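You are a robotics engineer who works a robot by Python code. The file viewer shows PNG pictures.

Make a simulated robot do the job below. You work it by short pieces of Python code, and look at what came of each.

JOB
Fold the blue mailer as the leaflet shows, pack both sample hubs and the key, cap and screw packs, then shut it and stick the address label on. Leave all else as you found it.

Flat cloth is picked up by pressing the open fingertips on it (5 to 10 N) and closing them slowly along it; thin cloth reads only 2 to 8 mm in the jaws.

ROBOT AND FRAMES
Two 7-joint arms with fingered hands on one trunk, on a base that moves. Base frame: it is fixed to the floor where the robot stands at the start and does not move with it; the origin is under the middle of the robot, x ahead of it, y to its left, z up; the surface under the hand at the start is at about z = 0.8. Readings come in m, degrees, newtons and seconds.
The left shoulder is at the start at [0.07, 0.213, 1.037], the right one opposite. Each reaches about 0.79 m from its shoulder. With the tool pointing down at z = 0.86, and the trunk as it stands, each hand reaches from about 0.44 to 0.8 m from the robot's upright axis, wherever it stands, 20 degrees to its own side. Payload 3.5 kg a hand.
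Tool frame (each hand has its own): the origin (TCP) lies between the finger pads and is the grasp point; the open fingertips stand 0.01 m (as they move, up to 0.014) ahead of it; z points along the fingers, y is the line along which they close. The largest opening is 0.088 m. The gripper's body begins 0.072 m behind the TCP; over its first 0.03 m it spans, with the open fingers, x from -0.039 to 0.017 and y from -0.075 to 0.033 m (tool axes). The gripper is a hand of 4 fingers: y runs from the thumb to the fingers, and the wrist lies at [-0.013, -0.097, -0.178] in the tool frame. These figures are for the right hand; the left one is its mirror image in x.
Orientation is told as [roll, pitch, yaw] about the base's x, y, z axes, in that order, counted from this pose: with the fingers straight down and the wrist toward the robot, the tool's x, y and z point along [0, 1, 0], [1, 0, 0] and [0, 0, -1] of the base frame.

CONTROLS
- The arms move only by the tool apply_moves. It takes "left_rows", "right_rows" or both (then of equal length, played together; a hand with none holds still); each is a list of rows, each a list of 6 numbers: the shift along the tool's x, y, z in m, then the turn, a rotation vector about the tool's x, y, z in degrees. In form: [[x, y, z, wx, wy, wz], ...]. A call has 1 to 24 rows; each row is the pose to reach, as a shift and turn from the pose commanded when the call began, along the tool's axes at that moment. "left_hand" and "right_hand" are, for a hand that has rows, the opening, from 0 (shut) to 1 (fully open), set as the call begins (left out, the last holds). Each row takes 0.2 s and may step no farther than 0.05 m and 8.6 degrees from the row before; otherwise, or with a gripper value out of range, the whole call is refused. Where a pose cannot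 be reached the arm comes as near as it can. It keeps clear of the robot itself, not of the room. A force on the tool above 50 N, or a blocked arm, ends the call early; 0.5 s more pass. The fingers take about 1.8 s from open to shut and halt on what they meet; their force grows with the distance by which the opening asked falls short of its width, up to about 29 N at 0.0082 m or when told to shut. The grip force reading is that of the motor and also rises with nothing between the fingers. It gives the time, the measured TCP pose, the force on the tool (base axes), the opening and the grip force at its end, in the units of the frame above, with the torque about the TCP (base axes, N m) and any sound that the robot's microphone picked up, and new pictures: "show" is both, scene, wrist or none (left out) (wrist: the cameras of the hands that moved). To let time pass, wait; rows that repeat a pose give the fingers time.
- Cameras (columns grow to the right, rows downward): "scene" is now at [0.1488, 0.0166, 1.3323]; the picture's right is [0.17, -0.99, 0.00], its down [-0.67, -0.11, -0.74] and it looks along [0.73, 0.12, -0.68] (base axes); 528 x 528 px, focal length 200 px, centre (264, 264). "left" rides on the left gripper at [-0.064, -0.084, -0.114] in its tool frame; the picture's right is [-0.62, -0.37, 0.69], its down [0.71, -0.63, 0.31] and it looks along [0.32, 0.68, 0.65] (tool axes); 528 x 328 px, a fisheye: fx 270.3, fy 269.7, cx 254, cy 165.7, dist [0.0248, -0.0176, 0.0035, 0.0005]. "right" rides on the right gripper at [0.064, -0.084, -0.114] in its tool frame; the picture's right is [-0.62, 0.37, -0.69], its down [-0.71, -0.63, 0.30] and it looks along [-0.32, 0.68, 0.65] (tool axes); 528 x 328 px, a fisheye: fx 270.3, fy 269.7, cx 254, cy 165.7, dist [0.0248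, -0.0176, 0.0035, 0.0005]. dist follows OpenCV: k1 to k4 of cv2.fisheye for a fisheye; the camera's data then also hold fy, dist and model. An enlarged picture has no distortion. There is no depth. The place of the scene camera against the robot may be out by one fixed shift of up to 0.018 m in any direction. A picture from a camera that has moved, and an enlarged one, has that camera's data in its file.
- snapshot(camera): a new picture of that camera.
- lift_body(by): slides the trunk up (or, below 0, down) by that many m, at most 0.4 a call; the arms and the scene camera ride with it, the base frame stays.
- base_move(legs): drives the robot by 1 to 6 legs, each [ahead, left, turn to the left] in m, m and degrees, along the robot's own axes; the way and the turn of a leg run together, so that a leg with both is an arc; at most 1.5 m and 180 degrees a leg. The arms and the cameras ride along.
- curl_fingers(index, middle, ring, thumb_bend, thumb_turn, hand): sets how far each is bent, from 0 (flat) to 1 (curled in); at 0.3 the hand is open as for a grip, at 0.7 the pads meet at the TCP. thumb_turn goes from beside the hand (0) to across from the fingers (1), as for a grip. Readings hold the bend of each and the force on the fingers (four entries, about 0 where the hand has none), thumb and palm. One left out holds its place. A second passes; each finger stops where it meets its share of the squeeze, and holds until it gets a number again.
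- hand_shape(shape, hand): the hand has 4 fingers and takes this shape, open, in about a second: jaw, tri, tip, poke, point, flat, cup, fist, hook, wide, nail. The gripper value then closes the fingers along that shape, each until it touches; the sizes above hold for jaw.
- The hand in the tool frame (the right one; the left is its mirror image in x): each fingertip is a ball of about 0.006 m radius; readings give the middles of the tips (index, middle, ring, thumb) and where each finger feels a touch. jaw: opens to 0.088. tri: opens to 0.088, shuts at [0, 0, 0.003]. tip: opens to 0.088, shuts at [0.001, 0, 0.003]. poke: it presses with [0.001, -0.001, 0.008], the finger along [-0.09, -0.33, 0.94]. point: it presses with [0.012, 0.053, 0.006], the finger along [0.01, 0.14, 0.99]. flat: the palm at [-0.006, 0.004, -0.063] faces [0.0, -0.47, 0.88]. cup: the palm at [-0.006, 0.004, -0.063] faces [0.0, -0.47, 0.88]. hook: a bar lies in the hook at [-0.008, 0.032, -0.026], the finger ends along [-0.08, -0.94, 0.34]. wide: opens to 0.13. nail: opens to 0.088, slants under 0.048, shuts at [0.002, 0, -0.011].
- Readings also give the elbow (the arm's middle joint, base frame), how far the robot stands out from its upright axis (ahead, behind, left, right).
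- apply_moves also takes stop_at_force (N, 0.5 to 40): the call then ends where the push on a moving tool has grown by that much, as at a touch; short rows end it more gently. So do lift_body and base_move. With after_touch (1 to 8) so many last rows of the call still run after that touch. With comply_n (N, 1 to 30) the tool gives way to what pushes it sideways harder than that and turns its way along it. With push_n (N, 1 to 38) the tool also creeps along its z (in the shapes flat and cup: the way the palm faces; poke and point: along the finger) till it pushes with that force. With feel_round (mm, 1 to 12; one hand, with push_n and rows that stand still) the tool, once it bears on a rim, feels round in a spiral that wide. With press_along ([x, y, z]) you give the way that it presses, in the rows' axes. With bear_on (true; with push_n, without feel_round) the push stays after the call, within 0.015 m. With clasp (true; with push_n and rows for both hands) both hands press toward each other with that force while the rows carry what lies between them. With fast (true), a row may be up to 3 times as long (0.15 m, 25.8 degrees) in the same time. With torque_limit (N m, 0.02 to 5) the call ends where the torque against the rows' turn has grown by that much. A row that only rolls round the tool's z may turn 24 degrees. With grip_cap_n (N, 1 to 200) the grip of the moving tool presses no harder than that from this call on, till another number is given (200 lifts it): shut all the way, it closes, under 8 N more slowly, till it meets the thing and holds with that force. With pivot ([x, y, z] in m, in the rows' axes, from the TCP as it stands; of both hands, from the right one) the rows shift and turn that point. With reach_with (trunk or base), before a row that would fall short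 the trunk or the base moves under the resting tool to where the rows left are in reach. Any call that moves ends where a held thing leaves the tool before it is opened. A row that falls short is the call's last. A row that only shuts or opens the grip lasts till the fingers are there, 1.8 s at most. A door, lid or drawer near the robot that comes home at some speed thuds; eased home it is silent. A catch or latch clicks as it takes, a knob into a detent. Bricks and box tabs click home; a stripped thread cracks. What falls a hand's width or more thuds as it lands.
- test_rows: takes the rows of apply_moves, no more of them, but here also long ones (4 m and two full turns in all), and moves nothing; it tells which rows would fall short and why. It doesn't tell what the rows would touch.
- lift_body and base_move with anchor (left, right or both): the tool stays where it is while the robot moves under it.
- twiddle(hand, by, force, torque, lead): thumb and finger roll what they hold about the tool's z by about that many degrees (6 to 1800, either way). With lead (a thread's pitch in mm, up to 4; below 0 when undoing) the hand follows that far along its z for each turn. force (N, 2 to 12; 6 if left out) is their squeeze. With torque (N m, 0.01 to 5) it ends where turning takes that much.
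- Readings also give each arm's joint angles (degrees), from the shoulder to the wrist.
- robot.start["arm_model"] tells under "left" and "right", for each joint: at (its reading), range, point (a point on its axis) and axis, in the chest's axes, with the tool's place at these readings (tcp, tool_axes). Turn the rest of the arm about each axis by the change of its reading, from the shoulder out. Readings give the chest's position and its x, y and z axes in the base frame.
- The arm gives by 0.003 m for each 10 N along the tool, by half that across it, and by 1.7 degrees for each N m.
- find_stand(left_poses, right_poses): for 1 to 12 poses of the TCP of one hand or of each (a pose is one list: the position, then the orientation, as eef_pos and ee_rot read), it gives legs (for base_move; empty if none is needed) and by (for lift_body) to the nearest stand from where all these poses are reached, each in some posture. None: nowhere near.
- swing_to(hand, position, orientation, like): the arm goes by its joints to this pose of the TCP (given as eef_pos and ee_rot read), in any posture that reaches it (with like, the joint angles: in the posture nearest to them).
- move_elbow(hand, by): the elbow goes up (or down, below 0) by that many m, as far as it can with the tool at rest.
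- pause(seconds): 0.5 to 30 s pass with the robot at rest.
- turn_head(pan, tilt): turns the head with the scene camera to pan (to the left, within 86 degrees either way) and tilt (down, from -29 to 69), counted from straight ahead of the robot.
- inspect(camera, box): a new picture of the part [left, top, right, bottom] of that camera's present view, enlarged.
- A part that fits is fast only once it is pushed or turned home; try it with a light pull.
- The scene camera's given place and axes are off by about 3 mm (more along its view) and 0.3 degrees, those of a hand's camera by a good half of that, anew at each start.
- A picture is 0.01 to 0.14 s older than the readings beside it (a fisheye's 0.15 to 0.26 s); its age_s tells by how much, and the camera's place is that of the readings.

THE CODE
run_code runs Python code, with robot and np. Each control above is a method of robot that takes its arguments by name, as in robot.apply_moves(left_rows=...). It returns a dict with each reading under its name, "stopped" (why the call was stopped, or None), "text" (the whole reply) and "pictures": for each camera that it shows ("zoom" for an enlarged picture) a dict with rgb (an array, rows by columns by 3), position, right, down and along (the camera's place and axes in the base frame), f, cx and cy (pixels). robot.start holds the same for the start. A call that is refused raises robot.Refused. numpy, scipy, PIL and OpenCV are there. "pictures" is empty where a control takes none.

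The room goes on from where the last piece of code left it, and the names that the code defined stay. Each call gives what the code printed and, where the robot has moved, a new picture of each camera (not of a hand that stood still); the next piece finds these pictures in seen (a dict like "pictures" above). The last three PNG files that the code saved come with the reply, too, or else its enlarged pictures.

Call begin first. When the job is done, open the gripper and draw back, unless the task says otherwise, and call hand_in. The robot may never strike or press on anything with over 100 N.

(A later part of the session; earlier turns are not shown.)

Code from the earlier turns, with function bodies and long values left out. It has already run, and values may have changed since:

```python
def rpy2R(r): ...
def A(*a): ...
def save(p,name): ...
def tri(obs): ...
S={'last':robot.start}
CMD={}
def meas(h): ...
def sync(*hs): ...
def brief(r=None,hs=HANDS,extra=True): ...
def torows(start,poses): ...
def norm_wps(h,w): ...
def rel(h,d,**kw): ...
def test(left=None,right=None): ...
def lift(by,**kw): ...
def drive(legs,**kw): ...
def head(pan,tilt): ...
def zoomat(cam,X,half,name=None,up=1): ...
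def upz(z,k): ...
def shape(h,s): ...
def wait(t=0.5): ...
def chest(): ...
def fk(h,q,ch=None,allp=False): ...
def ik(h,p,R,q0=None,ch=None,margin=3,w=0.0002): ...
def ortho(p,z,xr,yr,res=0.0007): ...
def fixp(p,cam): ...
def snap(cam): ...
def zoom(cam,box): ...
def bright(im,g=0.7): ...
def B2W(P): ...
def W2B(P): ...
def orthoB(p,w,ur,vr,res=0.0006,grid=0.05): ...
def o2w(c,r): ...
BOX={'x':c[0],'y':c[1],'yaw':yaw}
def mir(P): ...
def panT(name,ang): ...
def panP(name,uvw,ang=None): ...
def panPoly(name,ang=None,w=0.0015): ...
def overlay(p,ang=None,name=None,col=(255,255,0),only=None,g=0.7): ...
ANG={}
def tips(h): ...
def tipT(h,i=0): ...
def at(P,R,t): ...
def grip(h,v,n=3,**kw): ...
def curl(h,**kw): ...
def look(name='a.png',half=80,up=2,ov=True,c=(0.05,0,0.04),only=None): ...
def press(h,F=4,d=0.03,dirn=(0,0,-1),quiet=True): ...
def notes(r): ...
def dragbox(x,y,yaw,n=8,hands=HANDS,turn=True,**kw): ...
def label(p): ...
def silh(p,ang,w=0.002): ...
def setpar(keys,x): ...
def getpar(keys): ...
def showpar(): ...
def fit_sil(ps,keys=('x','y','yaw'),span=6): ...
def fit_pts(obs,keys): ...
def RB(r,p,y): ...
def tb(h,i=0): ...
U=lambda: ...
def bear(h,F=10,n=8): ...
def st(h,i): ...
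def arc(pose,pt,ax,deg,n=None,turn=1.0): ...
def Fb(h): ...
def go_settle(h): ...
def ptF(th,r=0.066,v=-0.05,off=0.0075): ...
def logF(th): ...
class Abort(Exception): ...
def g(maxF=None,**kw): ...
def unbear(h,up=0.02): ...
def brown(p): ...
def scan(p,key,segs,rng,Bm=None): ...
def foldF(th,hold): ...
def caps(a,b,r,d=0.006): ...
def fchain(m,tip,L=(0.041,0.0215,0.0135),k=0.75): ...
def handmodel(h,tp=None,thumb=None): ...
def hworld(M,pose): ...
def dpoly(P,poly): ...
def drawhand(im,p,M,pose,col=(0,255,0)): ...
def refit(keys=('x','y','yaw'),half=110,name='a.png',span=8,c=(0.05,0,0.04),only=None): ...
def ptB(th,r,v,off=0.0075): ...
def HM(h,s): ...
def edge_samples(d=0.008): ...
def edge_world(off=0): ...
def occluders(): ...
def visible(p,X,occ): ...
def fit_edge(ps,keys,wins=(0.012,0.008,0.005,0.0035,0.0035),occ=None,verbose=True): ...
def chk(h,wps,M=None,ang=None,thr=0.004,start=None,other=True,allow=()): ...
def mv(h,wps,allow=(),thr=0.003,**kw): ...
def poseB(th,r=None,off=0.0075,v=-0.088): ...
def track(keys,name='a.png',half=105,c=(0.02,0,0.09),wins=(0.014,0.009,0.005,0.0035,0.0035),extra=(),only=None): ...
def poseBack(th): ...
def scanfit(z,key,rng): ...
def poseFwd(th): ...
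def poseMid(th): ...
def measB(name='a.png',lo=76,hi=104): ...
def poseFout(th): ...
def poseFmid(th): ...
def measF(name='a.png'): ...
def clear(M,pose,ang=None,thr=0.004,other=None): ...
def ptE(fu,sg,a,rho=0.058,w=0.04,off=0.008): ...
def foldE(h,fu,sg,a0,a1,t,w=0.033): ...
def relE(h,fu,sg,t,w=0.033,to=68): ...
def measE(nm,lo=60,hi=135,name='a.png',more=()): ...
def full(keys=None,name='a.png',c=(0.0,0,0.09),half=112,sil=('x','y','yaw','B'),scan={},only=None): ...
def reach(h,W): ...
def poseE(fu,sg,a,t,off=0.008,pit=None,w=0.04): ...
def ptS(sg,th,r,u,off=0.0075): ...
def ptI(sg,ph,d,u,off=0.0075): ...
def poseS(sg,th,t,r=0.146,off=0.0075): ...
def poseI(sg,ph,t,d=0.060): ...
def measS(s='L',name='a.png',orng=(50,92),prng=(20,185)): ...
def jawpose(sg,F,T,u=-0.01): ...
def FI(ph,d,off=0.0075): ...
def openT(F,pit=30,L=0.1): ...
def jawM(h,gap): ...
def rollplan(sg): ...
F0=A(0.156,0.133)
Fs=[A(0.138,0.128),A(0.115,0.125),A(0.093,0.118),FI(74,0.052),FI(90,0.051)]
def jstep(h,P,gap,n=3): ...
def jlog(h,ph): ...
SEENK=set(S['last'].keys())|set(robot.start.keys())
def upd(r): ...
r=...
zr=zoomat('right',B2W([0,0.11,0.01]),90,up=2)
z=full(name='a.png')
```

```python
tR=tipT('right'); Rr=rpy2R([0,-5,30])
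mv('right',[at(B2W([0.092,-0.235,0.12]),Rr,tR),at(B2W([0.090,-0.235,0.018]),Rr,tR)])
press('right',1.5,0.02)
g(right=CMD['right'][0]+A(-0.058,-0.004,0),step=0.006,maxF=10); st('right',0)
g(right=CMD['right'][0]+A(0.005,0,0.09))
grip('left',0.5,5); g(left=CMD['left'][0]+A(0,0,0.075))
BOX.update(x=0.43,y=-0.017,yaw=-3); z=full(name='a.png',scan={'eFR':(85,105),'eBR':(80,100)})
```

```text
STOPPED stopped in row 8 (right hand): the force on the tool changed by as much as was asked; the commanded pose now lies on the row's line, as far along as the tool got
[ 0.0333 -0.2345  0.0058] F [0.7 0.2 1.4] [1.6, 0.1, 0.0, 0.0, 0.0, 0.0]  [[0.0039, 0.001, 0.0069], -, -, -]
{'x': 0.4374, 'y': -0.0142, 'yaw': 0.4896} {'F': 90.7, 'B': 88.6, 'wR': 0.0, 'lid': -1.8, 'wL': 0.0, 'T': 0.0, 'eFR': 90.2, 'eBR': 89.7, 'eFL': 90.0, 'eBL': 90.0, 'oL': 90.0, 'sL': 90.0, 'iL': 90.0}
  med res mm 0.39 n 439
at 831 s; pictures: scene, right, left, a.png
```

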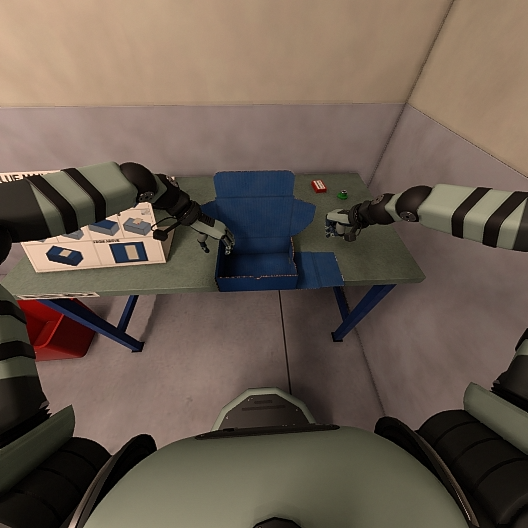

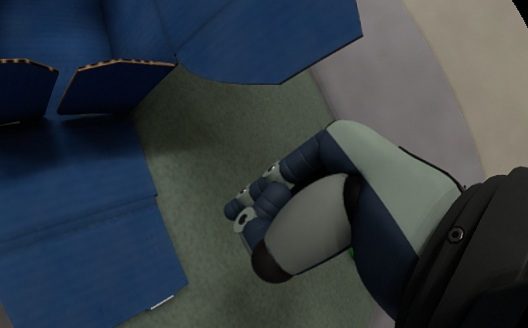

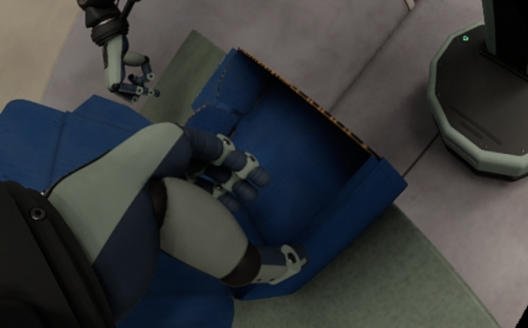

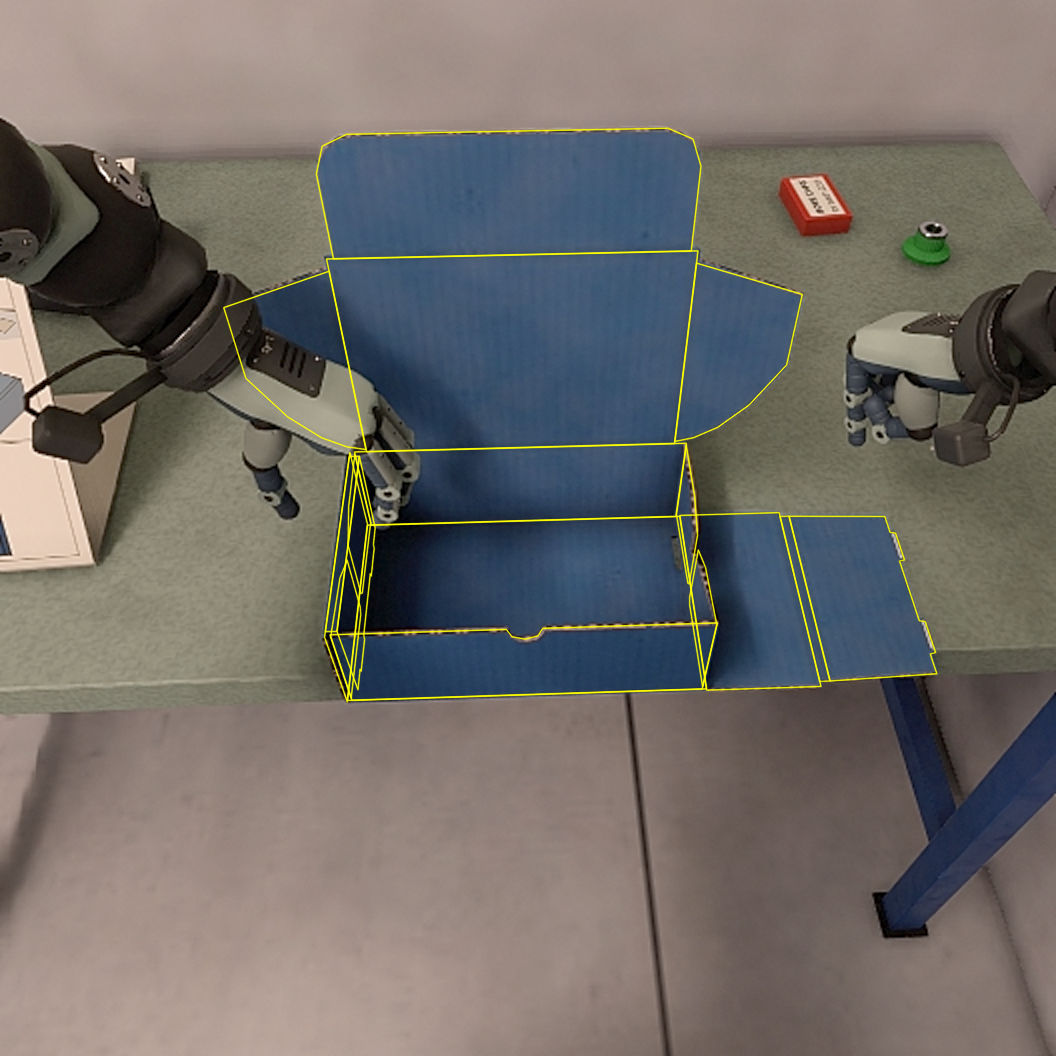

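```python
import time
print(F0,Fs)
brief()
p=snap('scene'); save(upz(p,2),'s.png')
z=look('a.png',half=110,up=2)
```

```text
[0.156 0.133] [array([0.138, 0.128]), array([0.115, 0.125]), array([0.093, 0.118]), array([0.0684, 0.1061]), array([0.0646, 0.0914])]
L p [0.4239, 0.0963, 0.9211] rot [-0.1, 2.6, -91.7] F [0.6, -0.2, 0.5] gap 0.0438 ff [0.1, 0.1, 0.1, 0.0, 0.0, 0.0] q [122, 29, 50, 83, 33, -49, -109]
R p [0.5049, -0.2494, 0.899] rot [0.0, -5.0, 30.1] F [-0.3, -0.4, -0.5] gap 0.0 ff [0.0, 0.0, 0.0, 0.1, 0.0, 0.1] q [129, 43, 36, 94, 22, -9, -62]
at 831 s; pictures: s.png, a.png
```

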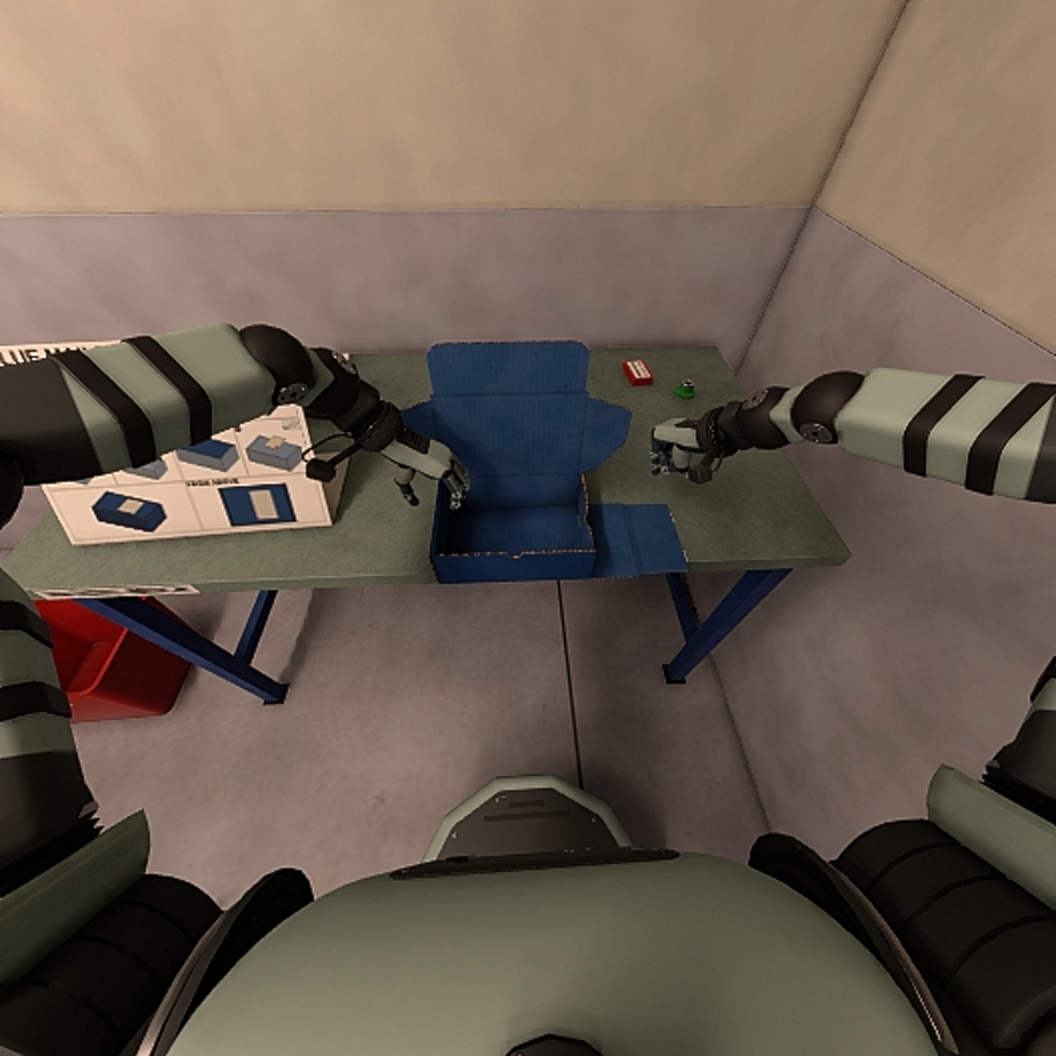

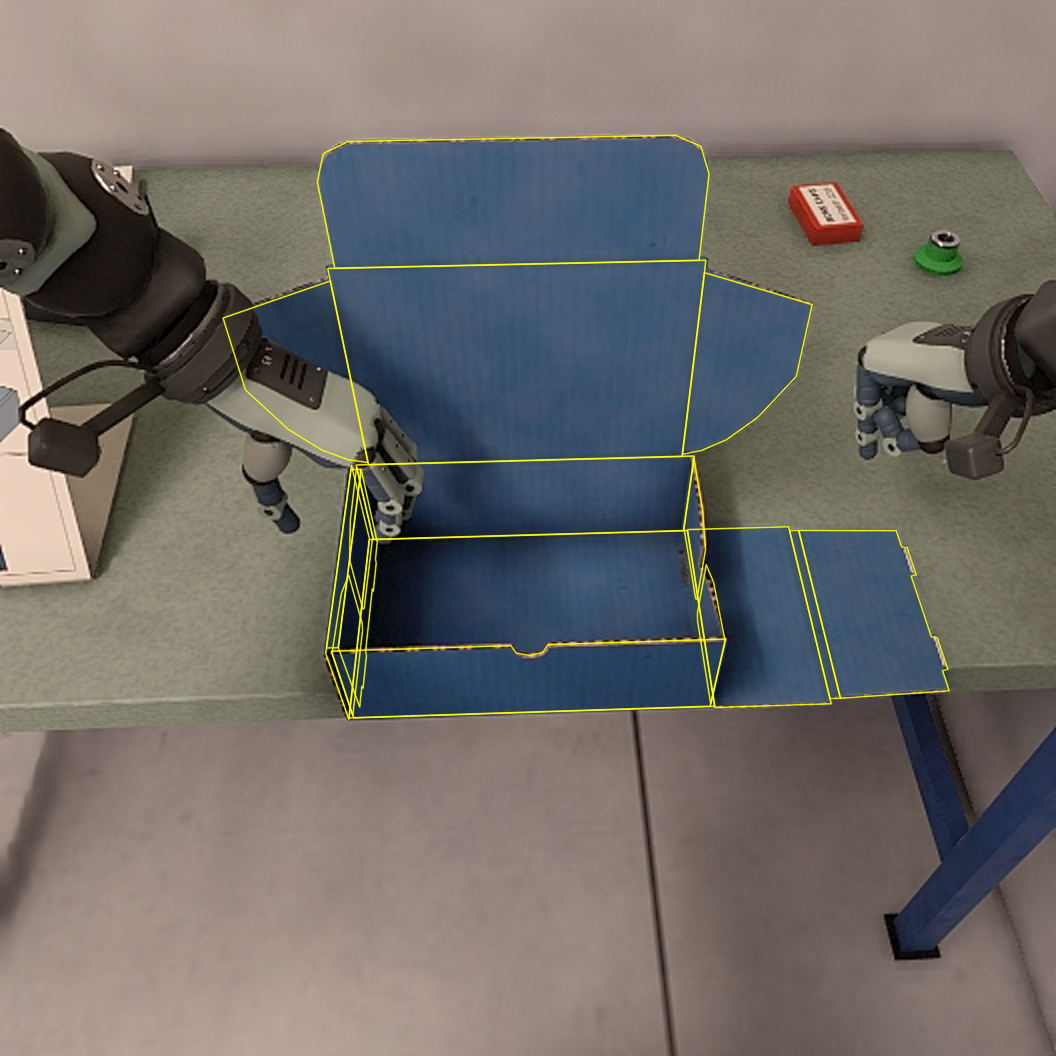

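```python
h='right'; tR=tipT(h,0)
R=RB(0,-5,30)
mv(h,[at(B2W([0.092,-0.235,0.06]),R,tR),at(B2W([0.092,-0.235,0.014]),R,tR)])
press(h,2,0.015); st(h,0)
rel(h,[0,0,0.001],quiet=True); st(h,0)
p0=CMD[h][0].copy()
g(right=[(p0+A(-0.028,0,0),None)],step=0.004,hold=2,maxF=8); st(h,0)
g(right=[(CMD[h][0]+A(0.006,0,0),None),(CMD[h][0]+A(0.006,-0.01,0.08),None)],step=0.015)
z=full(('x','y','yaw'),sil=('x','y','yaw'))
```

```text
STOPPED stopped in row 6 (right hand): the force on the tool changed by as much as was asked; the commanded pose now lies on the row's line, as far along as the tool got
[ 0.0938 -0.2339  0.0056] F [-0.8 -0.4  0.8] [1.1, 0.0, 0.0, 0.0, 0.1, 0.0]  [[0.0034, 0.0044, 0.0098], -, -, -]
[ 0.0903 -0.2336  0.0064] F [ 0.2 -0.3 -0.7] [0.0, 0.0, 0.0, 0.0, 0.1, 0.1] 
[ 0.0651 -0.2335  0.0069] F [0.2 0.1 0.7] [1.2, 0.0, 0.1, 0.1, 0.0, 0.0]  [[0.0026, 0.0012, 0.008], -, -, -]
{'x': 0.4354, 'y': -0.0131, 'yaw': -0.6675} {'F': 90.7, 'B': 88.6, 'wR': 0.0, 'lid': -1.8, 'wL': 0.0, 'T': 0.0, 'eFR': 90.2, 'eBR': 89.7, 'eFL': 90.0, 'eBL': 90.0, 'oL': 90.0, 'sL': 90.0, 'iL': 90.0}
  med res mm 0.38 n 433
at 839 s; pictures: scene, right, a.png
```

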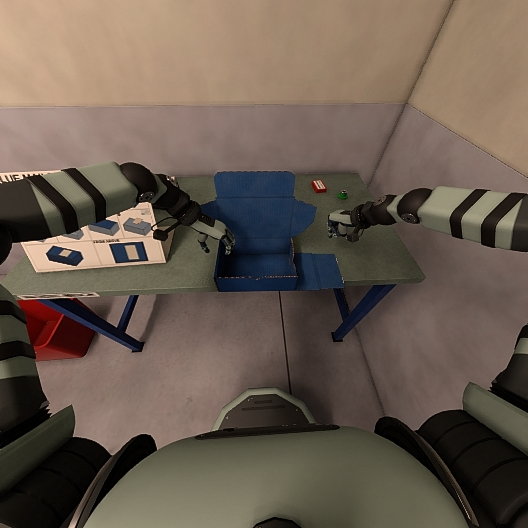

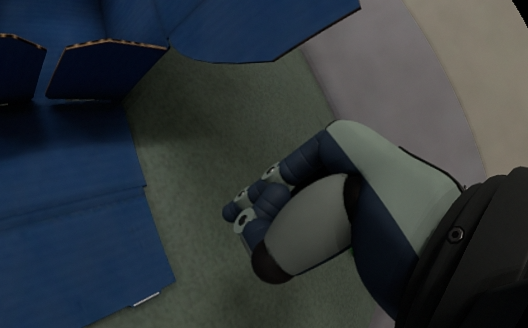

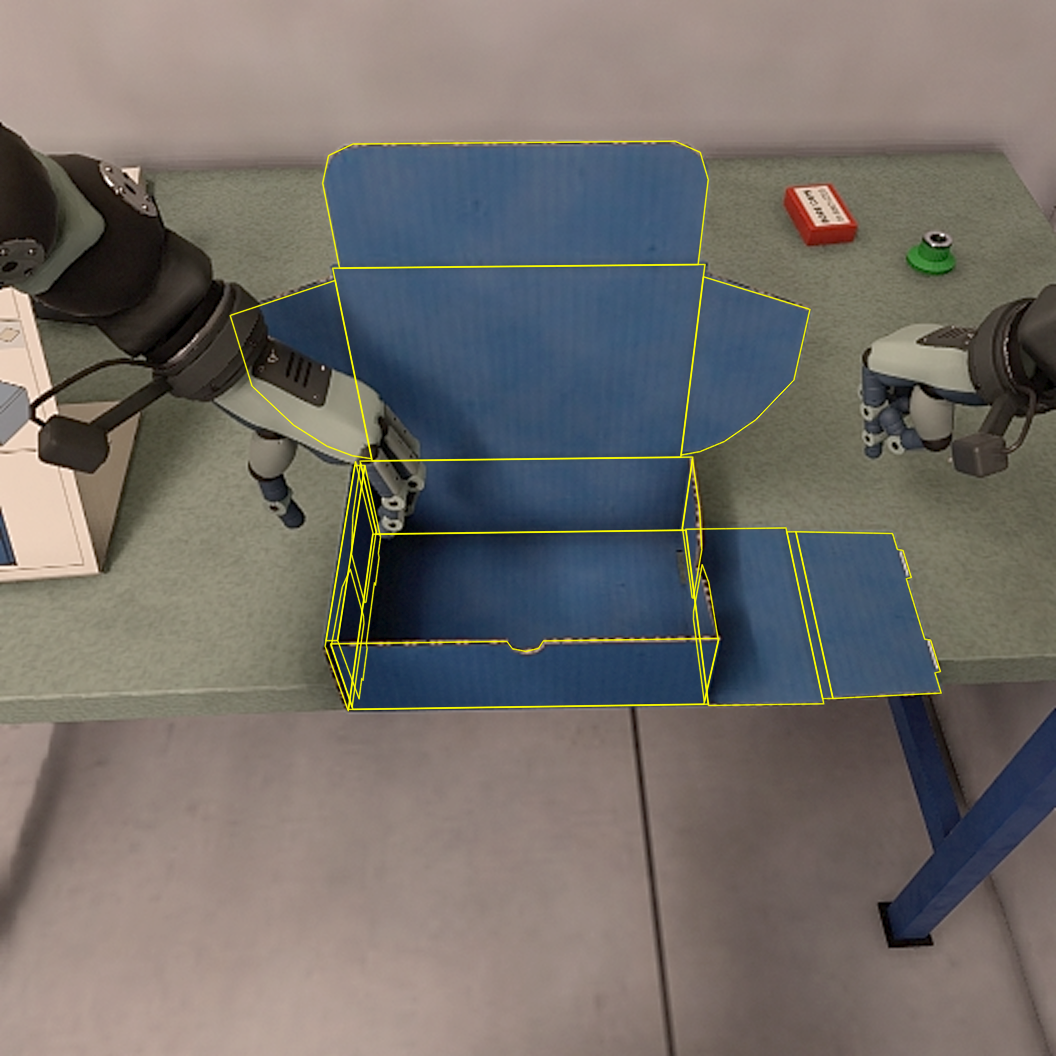

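```python
sg=-1
g(left=[(CMD['left'][0]+A(0,0,0.03),None)])
grip('left',1,1,grip_cap_n=200) if False else None
shape('left','poke'); sync('left'); tL=tipT('left',0); print(tL)
R=RB(0,8,sg*65)
W=[at(B2W([0.005,-sg*0.042,0.13]),R,tL),at(B2W([0.005,-sg*0.042,0.014]),R,tL)]
print(chk('left',W,thr=0.008)); print(reach('left',W))
mv('left',W)
press('left',3,0.02); st('left',0)
bear('left',17); st('left',0)
shape('right','nail'); grip('right',0.55,4); sync('right'); tT=tipT('right',3); print(tT, S['last']['right_fingertips'])
W=[poseS(sg,0,tT,0.18,-0.05),poseS(sg,0,tT,0.18,0.011),poseS(sg,0,tT,0.146,0.011)]
print(chk('right',W,thr=0.008)); print(reach('right',W+[poseS(sg,th,tT) for th in (15,50,85)]))
```

```text
[-0.0009  0.0051  0.0038]
{'index-base': (5, 1.0), 'index-table': (8, 1.0)}
True
STOPPED stopped in row 6 (left hand): the force on the tool changed by as much as was asked; the commanded pose now lies on the row's line, as far along as the tool got
[0.0053 0.0453 0.0109] F [ 0.3  0.  -0.5] [0.1, 0.0, 0.1, 0.0, 0.0, 0.0] 
L p [0.442, 0.0331, 0.8107] rot [0.2, 7.2, -65.9] F [-0.1, -3.9, 17.9] gap 0.0 ff [17.8, 0.0, 0.0, 0.0, 0.0, 0.1] q [109, 21, 54, 85, 30, -19, -84]
[0.0042 0.0464 0.0092] F [ 0.9 -4.  13.9] [17.8, 0.0, 0.0, 0.0, 0.0, 0.1]  [[-0.0041, 0.0012, 0.0077], -, -, -]
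[ 0.0001 -0.0304 -0.0113] [[-0.0002, 0.03, -0.0095], [-0.0072, -0.0028, -0.0402], [-0.0216, -0.0056, -0.0462], [0.0001, -0.0304, -0.0113]]
{'index-iR': (0, 0.84), 'middle-iR': (8, 0.84), 'index-table': (3, 0.84), 'thumb-iR': (1, 1.0), 'index-sR': (3, 1.0)}
True
at 852 s; pictures: scene, right, left
```

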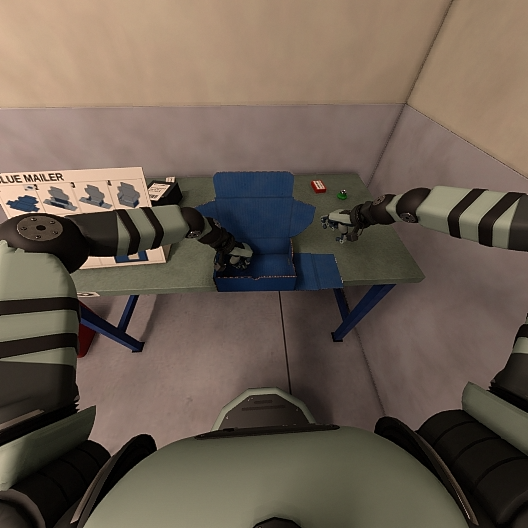

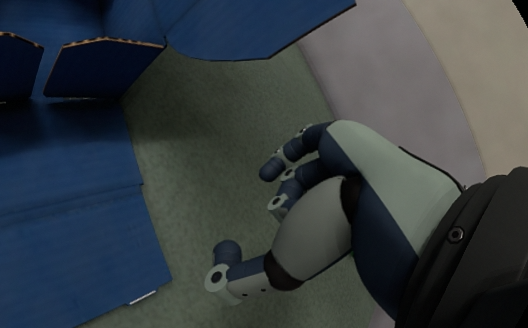

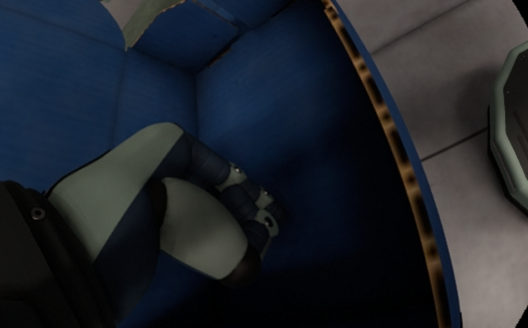

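```python
mv('right',W,allow=('index-iR','thumb-iR','index-sR','index-table')); st('right',3)
g(right=[poseS(sg,6,tT)],step=0.008,hold=2,maxF=7); st('right',3)
g(right=[poseS(sg,15,tT)],step=0.008,hold=2,maxF=7); st('right',3)
g(right=[poseS(sg,30,tT)],step=0.008,hold=2,maxF=7); st('right',3)
ANG.update(oR=30,sR=0,iR=0)
z=look('a.png',half=80,c=(0,-0.1,0.05),only=['oR','sR','iR','eFR','eBR'])
```

```text
[-0.0609 -0.2689 -0.0091] F [-0.7 -2.4  4.2] [4.4, 0.0, 0.1, 0.0, 1.7, 0.0]  [[0.0032, 0.0281, -0.0038], -, -, [-0.0015, -0.0375, -0.0269]]
[-0.0609 -0.2682  0.0062] F [-0.4 -1.1 -0.2] [0.0, 0.1, 0.0, 0.0, 0.6, 0.1]  [-, -, -, [-0.0023, -0.0375, -0.0244]]
[-0.0591 -0.2647  0.0298] F [ 0.  -0.4 -0.7] [0.0, 0.0, 0.1, 0.0, 1.0, 0.1]  [-, -, -, [0.002, -0.0281, -0.0164]]
[-0.0516 -0.2517  0.066 ] F [-0.9 -0.4 -0.2] [0.1, 0.0, 0.0, 0.0, 1.2, 0.0]  [-, -, -, [0.0, -0.0263, -0.0141]]
at 859 s; pictures: scene, right, a.png
```

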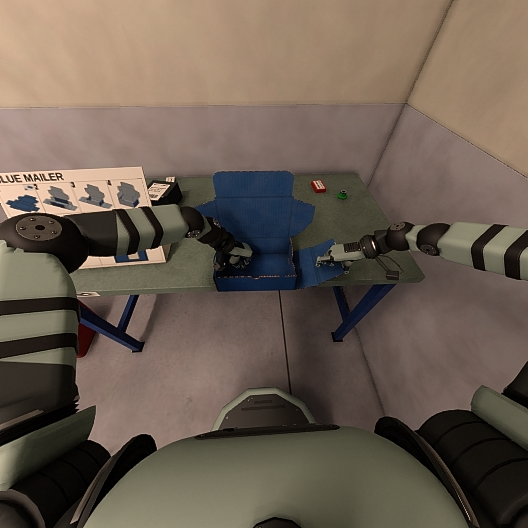

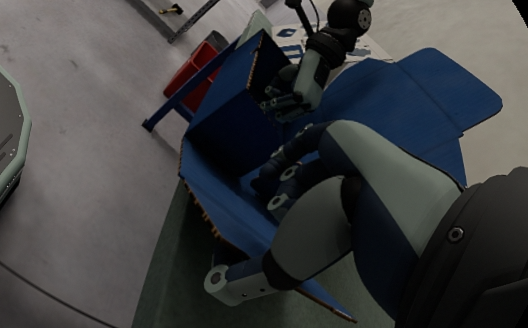

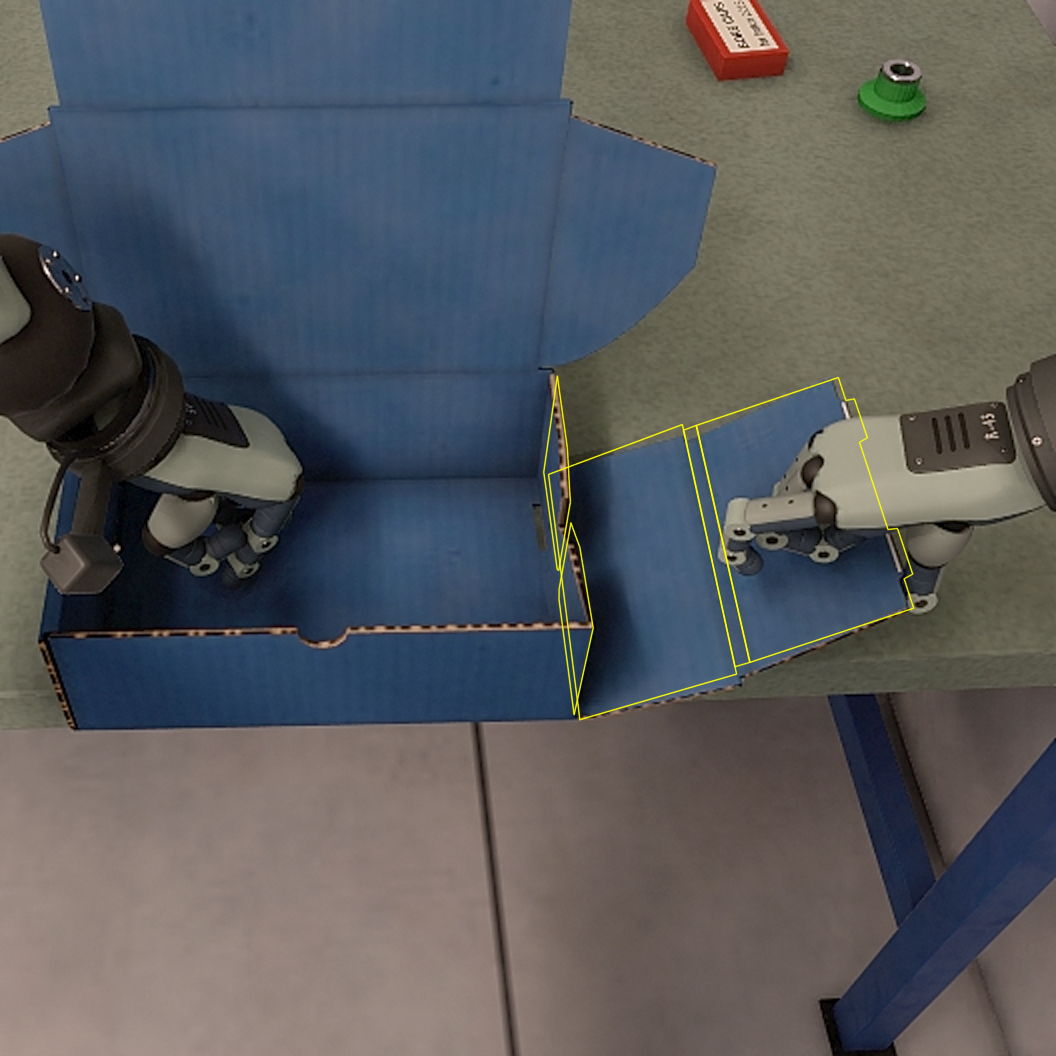

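```python
MR=handmodel('right'); oth=(handmodel('left'),meas('left'))
for th,r in ((50,0.146),(70,0.146),(85,0.146),(95,0.143)):
    a=dict(ANG,oR=min(th,90),sR=max(0,th-90),iR=max(0,th-90)); print(th,clear(MR,poseS(sg,th,tT,r),a,0.006,oth))
for ph in (25,45,65,80,92):
    a=dict(ANG,oR=90,sR=ph/2,iR=ph/2); print(ph,clear(MR,poseI(sg,ph,tT),a,0.006,oth))
for th in (50,70,85):
    g(right=[poseS(sg,th,tT)],step=0.008,hold=2,maxF=7); st('right',3)
g(right=[poseS(sg,95,tT,0.143)],step=0.008,hold=2,maxF=7); st('right',3)
ANG.update(oR=88,sR=7,iR=7)
z=look('a.png',half=80,c=(0,-0.1,0.08),only=['oR','sR','iR','eFR','eBR'])
```

```text
50 ['thumb-iR -1']
70 ['thumb-iR -1']
85 ['thumb-iR -1']
95 ['thumb-iR -3']
25 ['thumb-iR -2']
45 ['thumb-iR -2']
65 ['thumb-iR -2']
80 ['thumb-iR -2']
92 ['thumb-iR -1']
[-0.041  -0.2203  0.108 ] F [-0.6 -0.3 -1.1] [0.1, 0.0, 0.1, 0.1, 0.7, 0.1]  [-, -, -, [0.0011, -0.0248, -0.013]]
[-0.0351 -0.1774  0.1331] F [ 0.1 -0.6 -0.6] [0.0, 0.1, 0.1, 0.0, 0.8, 0.1]  [-, -, -, [0.0003, -0.0244, -0.0108]]
[-0.0363 -0.1409  0.1428] F [ 0.2 -0.6 -0.2] [0.0, 0.1, 0.1, 0.0, 0.8, 0.0]  [-, -, -, [0.0013, -0.0246, -0.0097]]
[-0.0344 -0.1168  0.1426] F [-0.5 -0.3  0.2] [0.0, 0.0, 0.0, 0.0, 0.7, 0.0]  [-, -, -, [0.0006, -0.0257, -0.0094]]
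at 866 s; pictures: scene, right, a.png
```

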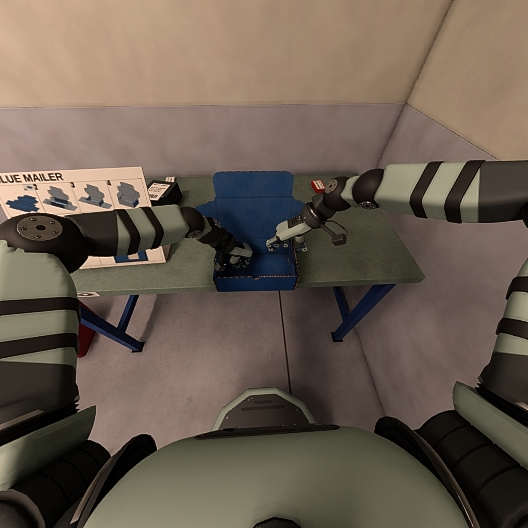

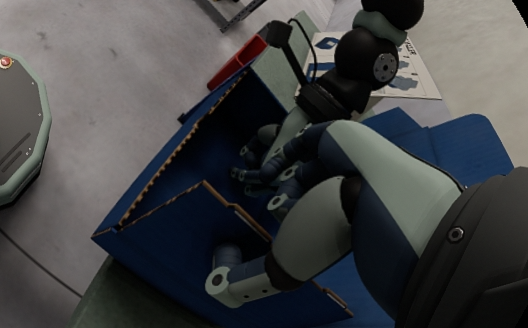

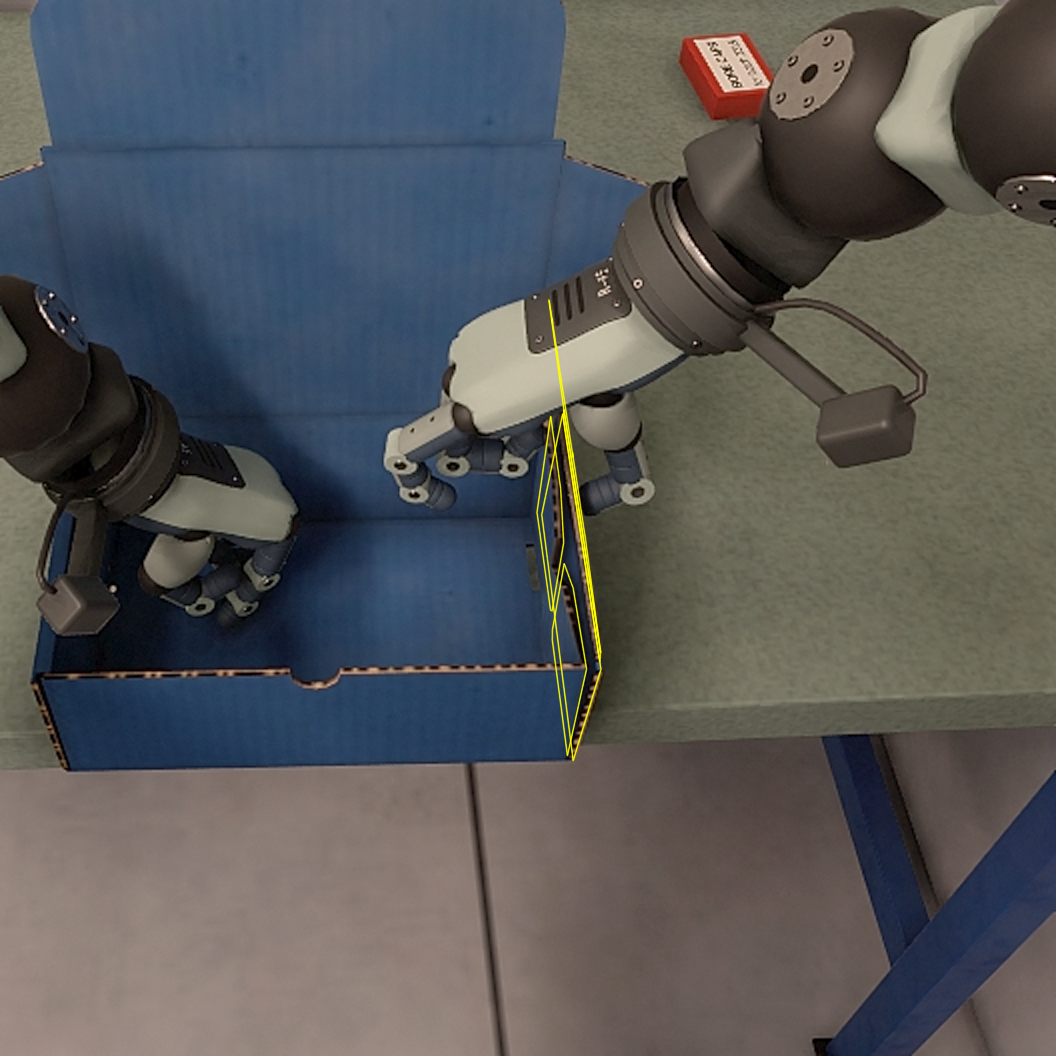

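```python
for ph in (25,45,65,80,92):
    g(right=[poseI(sg,ph,tT)],step=0.008,hold=2,maxF=7); print(ph,end=' '); st('right',3)
ANG.update(oR=90,sR=46,iR=46)
z=look('b.png',half=80,c=(0,-0.1,0.08),only=['oR','sR','iR','eFR','eBR'])
wait(8)
```

```text
25 [-0.0344 -0.0987  0.1423] F [-0.5 -0.8  0.2] [0.2, 0.0, 0.1, 0.0, 0.8, 0.0]  [-, -, -, [0.0007, -0.0259, -0.009]]
45 [-0.034  -0.0807  0.1321] F [ 0.3 -1.7  1. ] [0.1, 0.0, 0.0, 0.0, 1.9, 0.0]  [-, -, -, [-0.004, -0.0281, -0.0034]]
65 [-0.0364 -0.0658  0.1168] F [-0.3 -0.6  1.9] [0.1, 0.1, 0.0, 0.0, 1.9, 0.0]  [-, -, -, [-0.0024, -0.0287, -0.0035]]
80 [-0.036  -0.0592  0.0989] F [-0.8 -0.6  2.4] [0.0, 0.1, 0.0, 0.0, 2.2, 0.0]  [-, -, -, [-0.0032, -0.0283, -0.0026]]
92 [-0.0337 -0.0548  0.0864] F [-0.2 -0.7  1.7] [0.0, 0.0, 0.1, 0.1, 1.5, 0.0]  [-, -, -, [-0.004, -0.0276, -0.0044]]
at 881 s; pictures: scene, right, left, b.png
```

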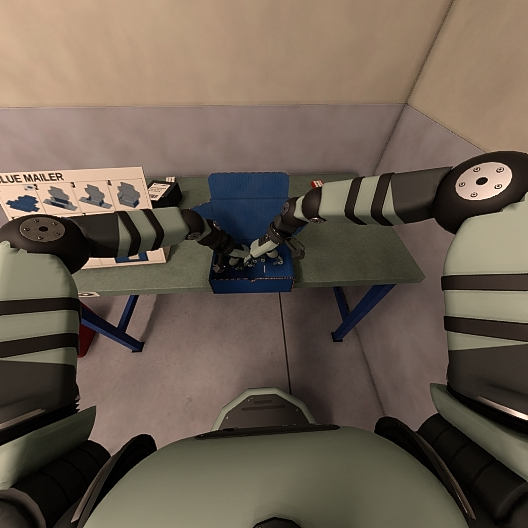

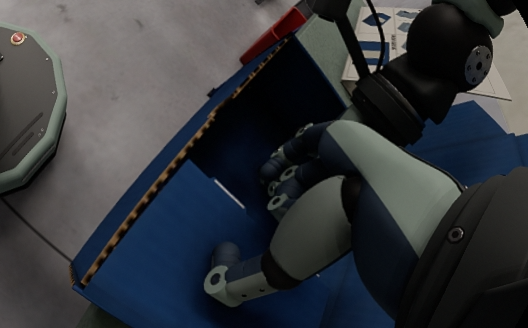

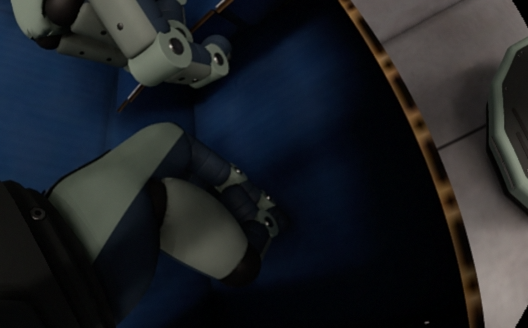

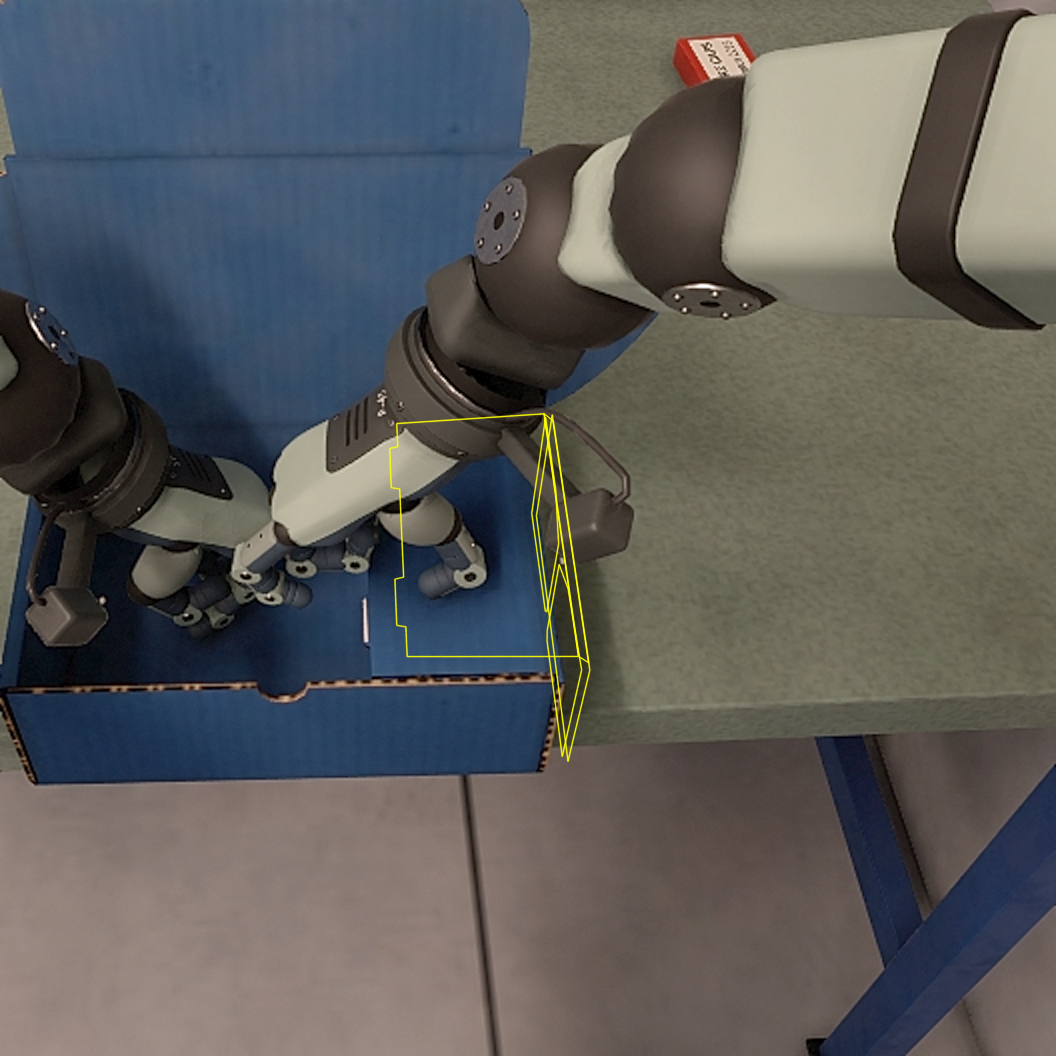

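```python
brief(); st('left',0); st('right',3)
z=full(('x','y','yaw'),sil=('x','y','yaw'))
st('left',0); st('right',3)
```

```text
L p [0.4418, 0.0391, 0.8041] rot [0.2, 7.6, -65.7] F [1.7, -3.5, 16.6] gap 0.0 ff [16.7, 0.1, 0.0, 0.0, 0.0, 0.0] q [108, 21, 53, 84, 30, -19, -84]
R p [0.4007, -0.0393, 0.8717] rot [0.2, 8.1, 87.4] F [0.4, 0.0, 1.3] gap 0.0487 ff [0.0, 0.1, 0.0, 0.1, 1.1, 0.0] q [125, 12, 39, 91, 12, -34, -80]
[-0.0017  0.0579  0.0085] F [ 1.  -3.1 17. ] [16.7, 0.1, 0.0, 0.0, 0.0, 0.0]  [[-0.006, -0.0095, 0.0023], -, -, -]
[-0.0357 -0.0559  0.0867] F [0.2 0.2 1.5] [0.0, 0.1, 0.0, 0.1, 1.1, 0.0]  [-, -, -, [-0.0025, -0.0285, -0.003]]
{'x': 0.4292, 'y': 0.0011, 'yaw': -0.7628} {'F': 90.7, 'B': 88.6, 'wR': 0.0, 'lid': -1.8, 'wL': 0.0, 'T': 0.0, 'eFR': 90.2, 'eBR': 89.7, 'eFL': 90.0, 'eBL': 90.0, 'oL': 90.0, 'sL': 90.0, 'iL': 90.0, 'oR': 90.0, 'sR': 46.0, 'iR': 46.0}
  med res mm 0.41 n 217
[0.0046 0.0438 0.0085] F [ 1.  -3.1 17. ] [16.7, 0.1, 0.0, 0.0, 0.0, 0.0]  [[-0.006, -0.0095, 0.0023], -, -, -]
[-0.0292 -0.07    0.0867] F [0.2 0.2 1.5] [0.0, 0.1, 0.0, 0.1, 1.1, 0.0]  [-, -, -, [-0.0025, -0.0285, -0.003]]
at 881 s; pictures: a.png
```

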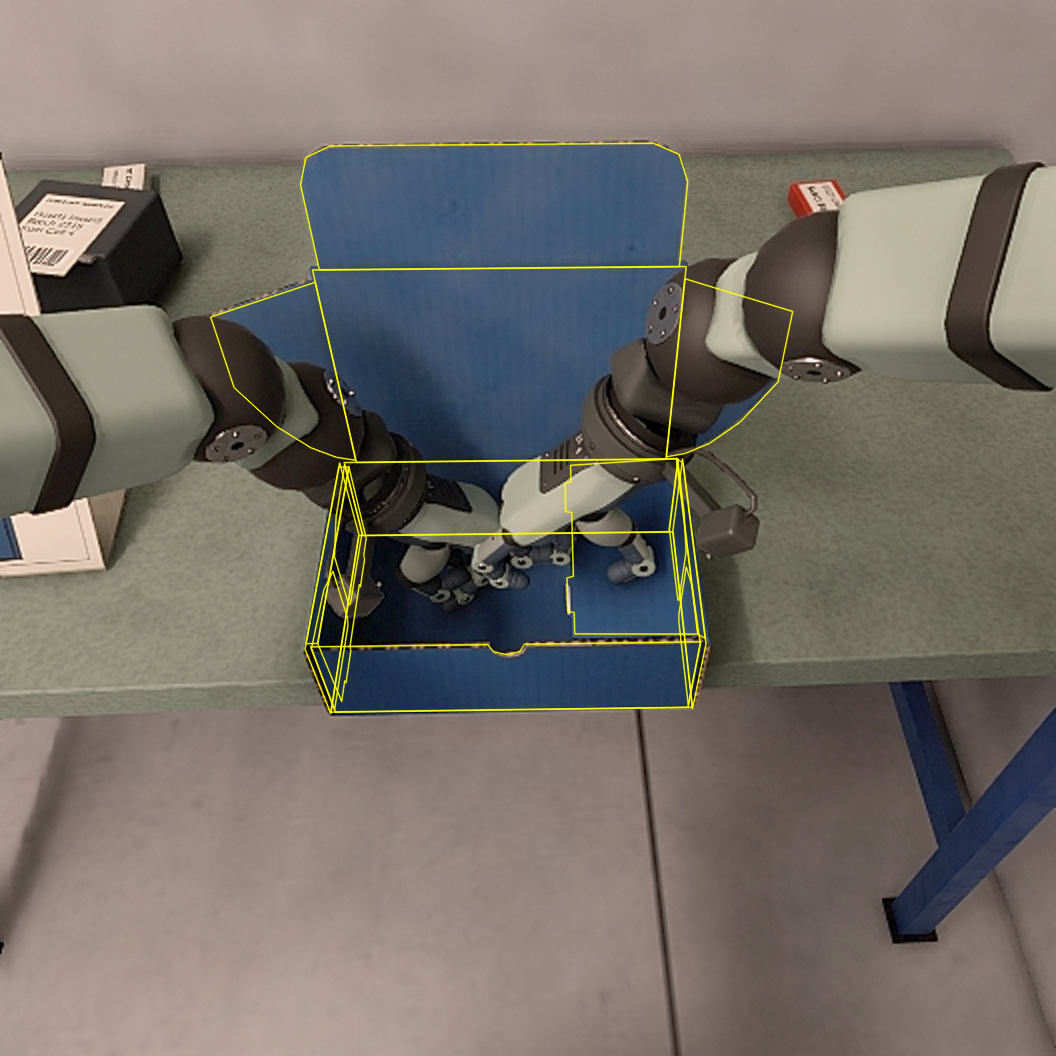

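```python
g(right=[poseI(sg,88,tT,0.052),poseI(sg,80,tT,0.058)],step=0.008,hold=1,maxF=7); st('right',3)
for ph in (60,40,20):
    g(right=[poseI(sg,ph,tT,0.062)],step=0.008,hold=2,maxF=7); print(ph,end=' '); st('right',3)
z=look('b.png',half=80,c=(0,-0.1,0.08),ov=False)
```

```text
[-0.0367 -0.0623  0.0998] F [ 0.6 -0.3  0. ] [0.0, 0.0, 0.1, 0.0, 0.4, 0.0]  [-, -, -, [-0.0021, -0.0277, -0.003]]
60 [-0.0345 -0.0669  0.12  ] F [ 0.  -0.3  0.4] [0.0, 0.0, 0.0, 0.1, 0.5, 0.0]  [-, -, -, [-0.0032, -0.0278, -0.0028]]
40 [-0.0365 -0.0849  0.1362] F [ 0.1 -0.1  0.2] [0.0, 0.0, 0.0, 0.0, 0.1, 0.0] 
20 [-0.0361 -0.1048  0.1449] F [-0.   0.1 -0.1] [0.1, 0.0, 0.1, 0.0, 0.1, 0.0]
at 887 s; pictures: scene, right, left, b.png
```

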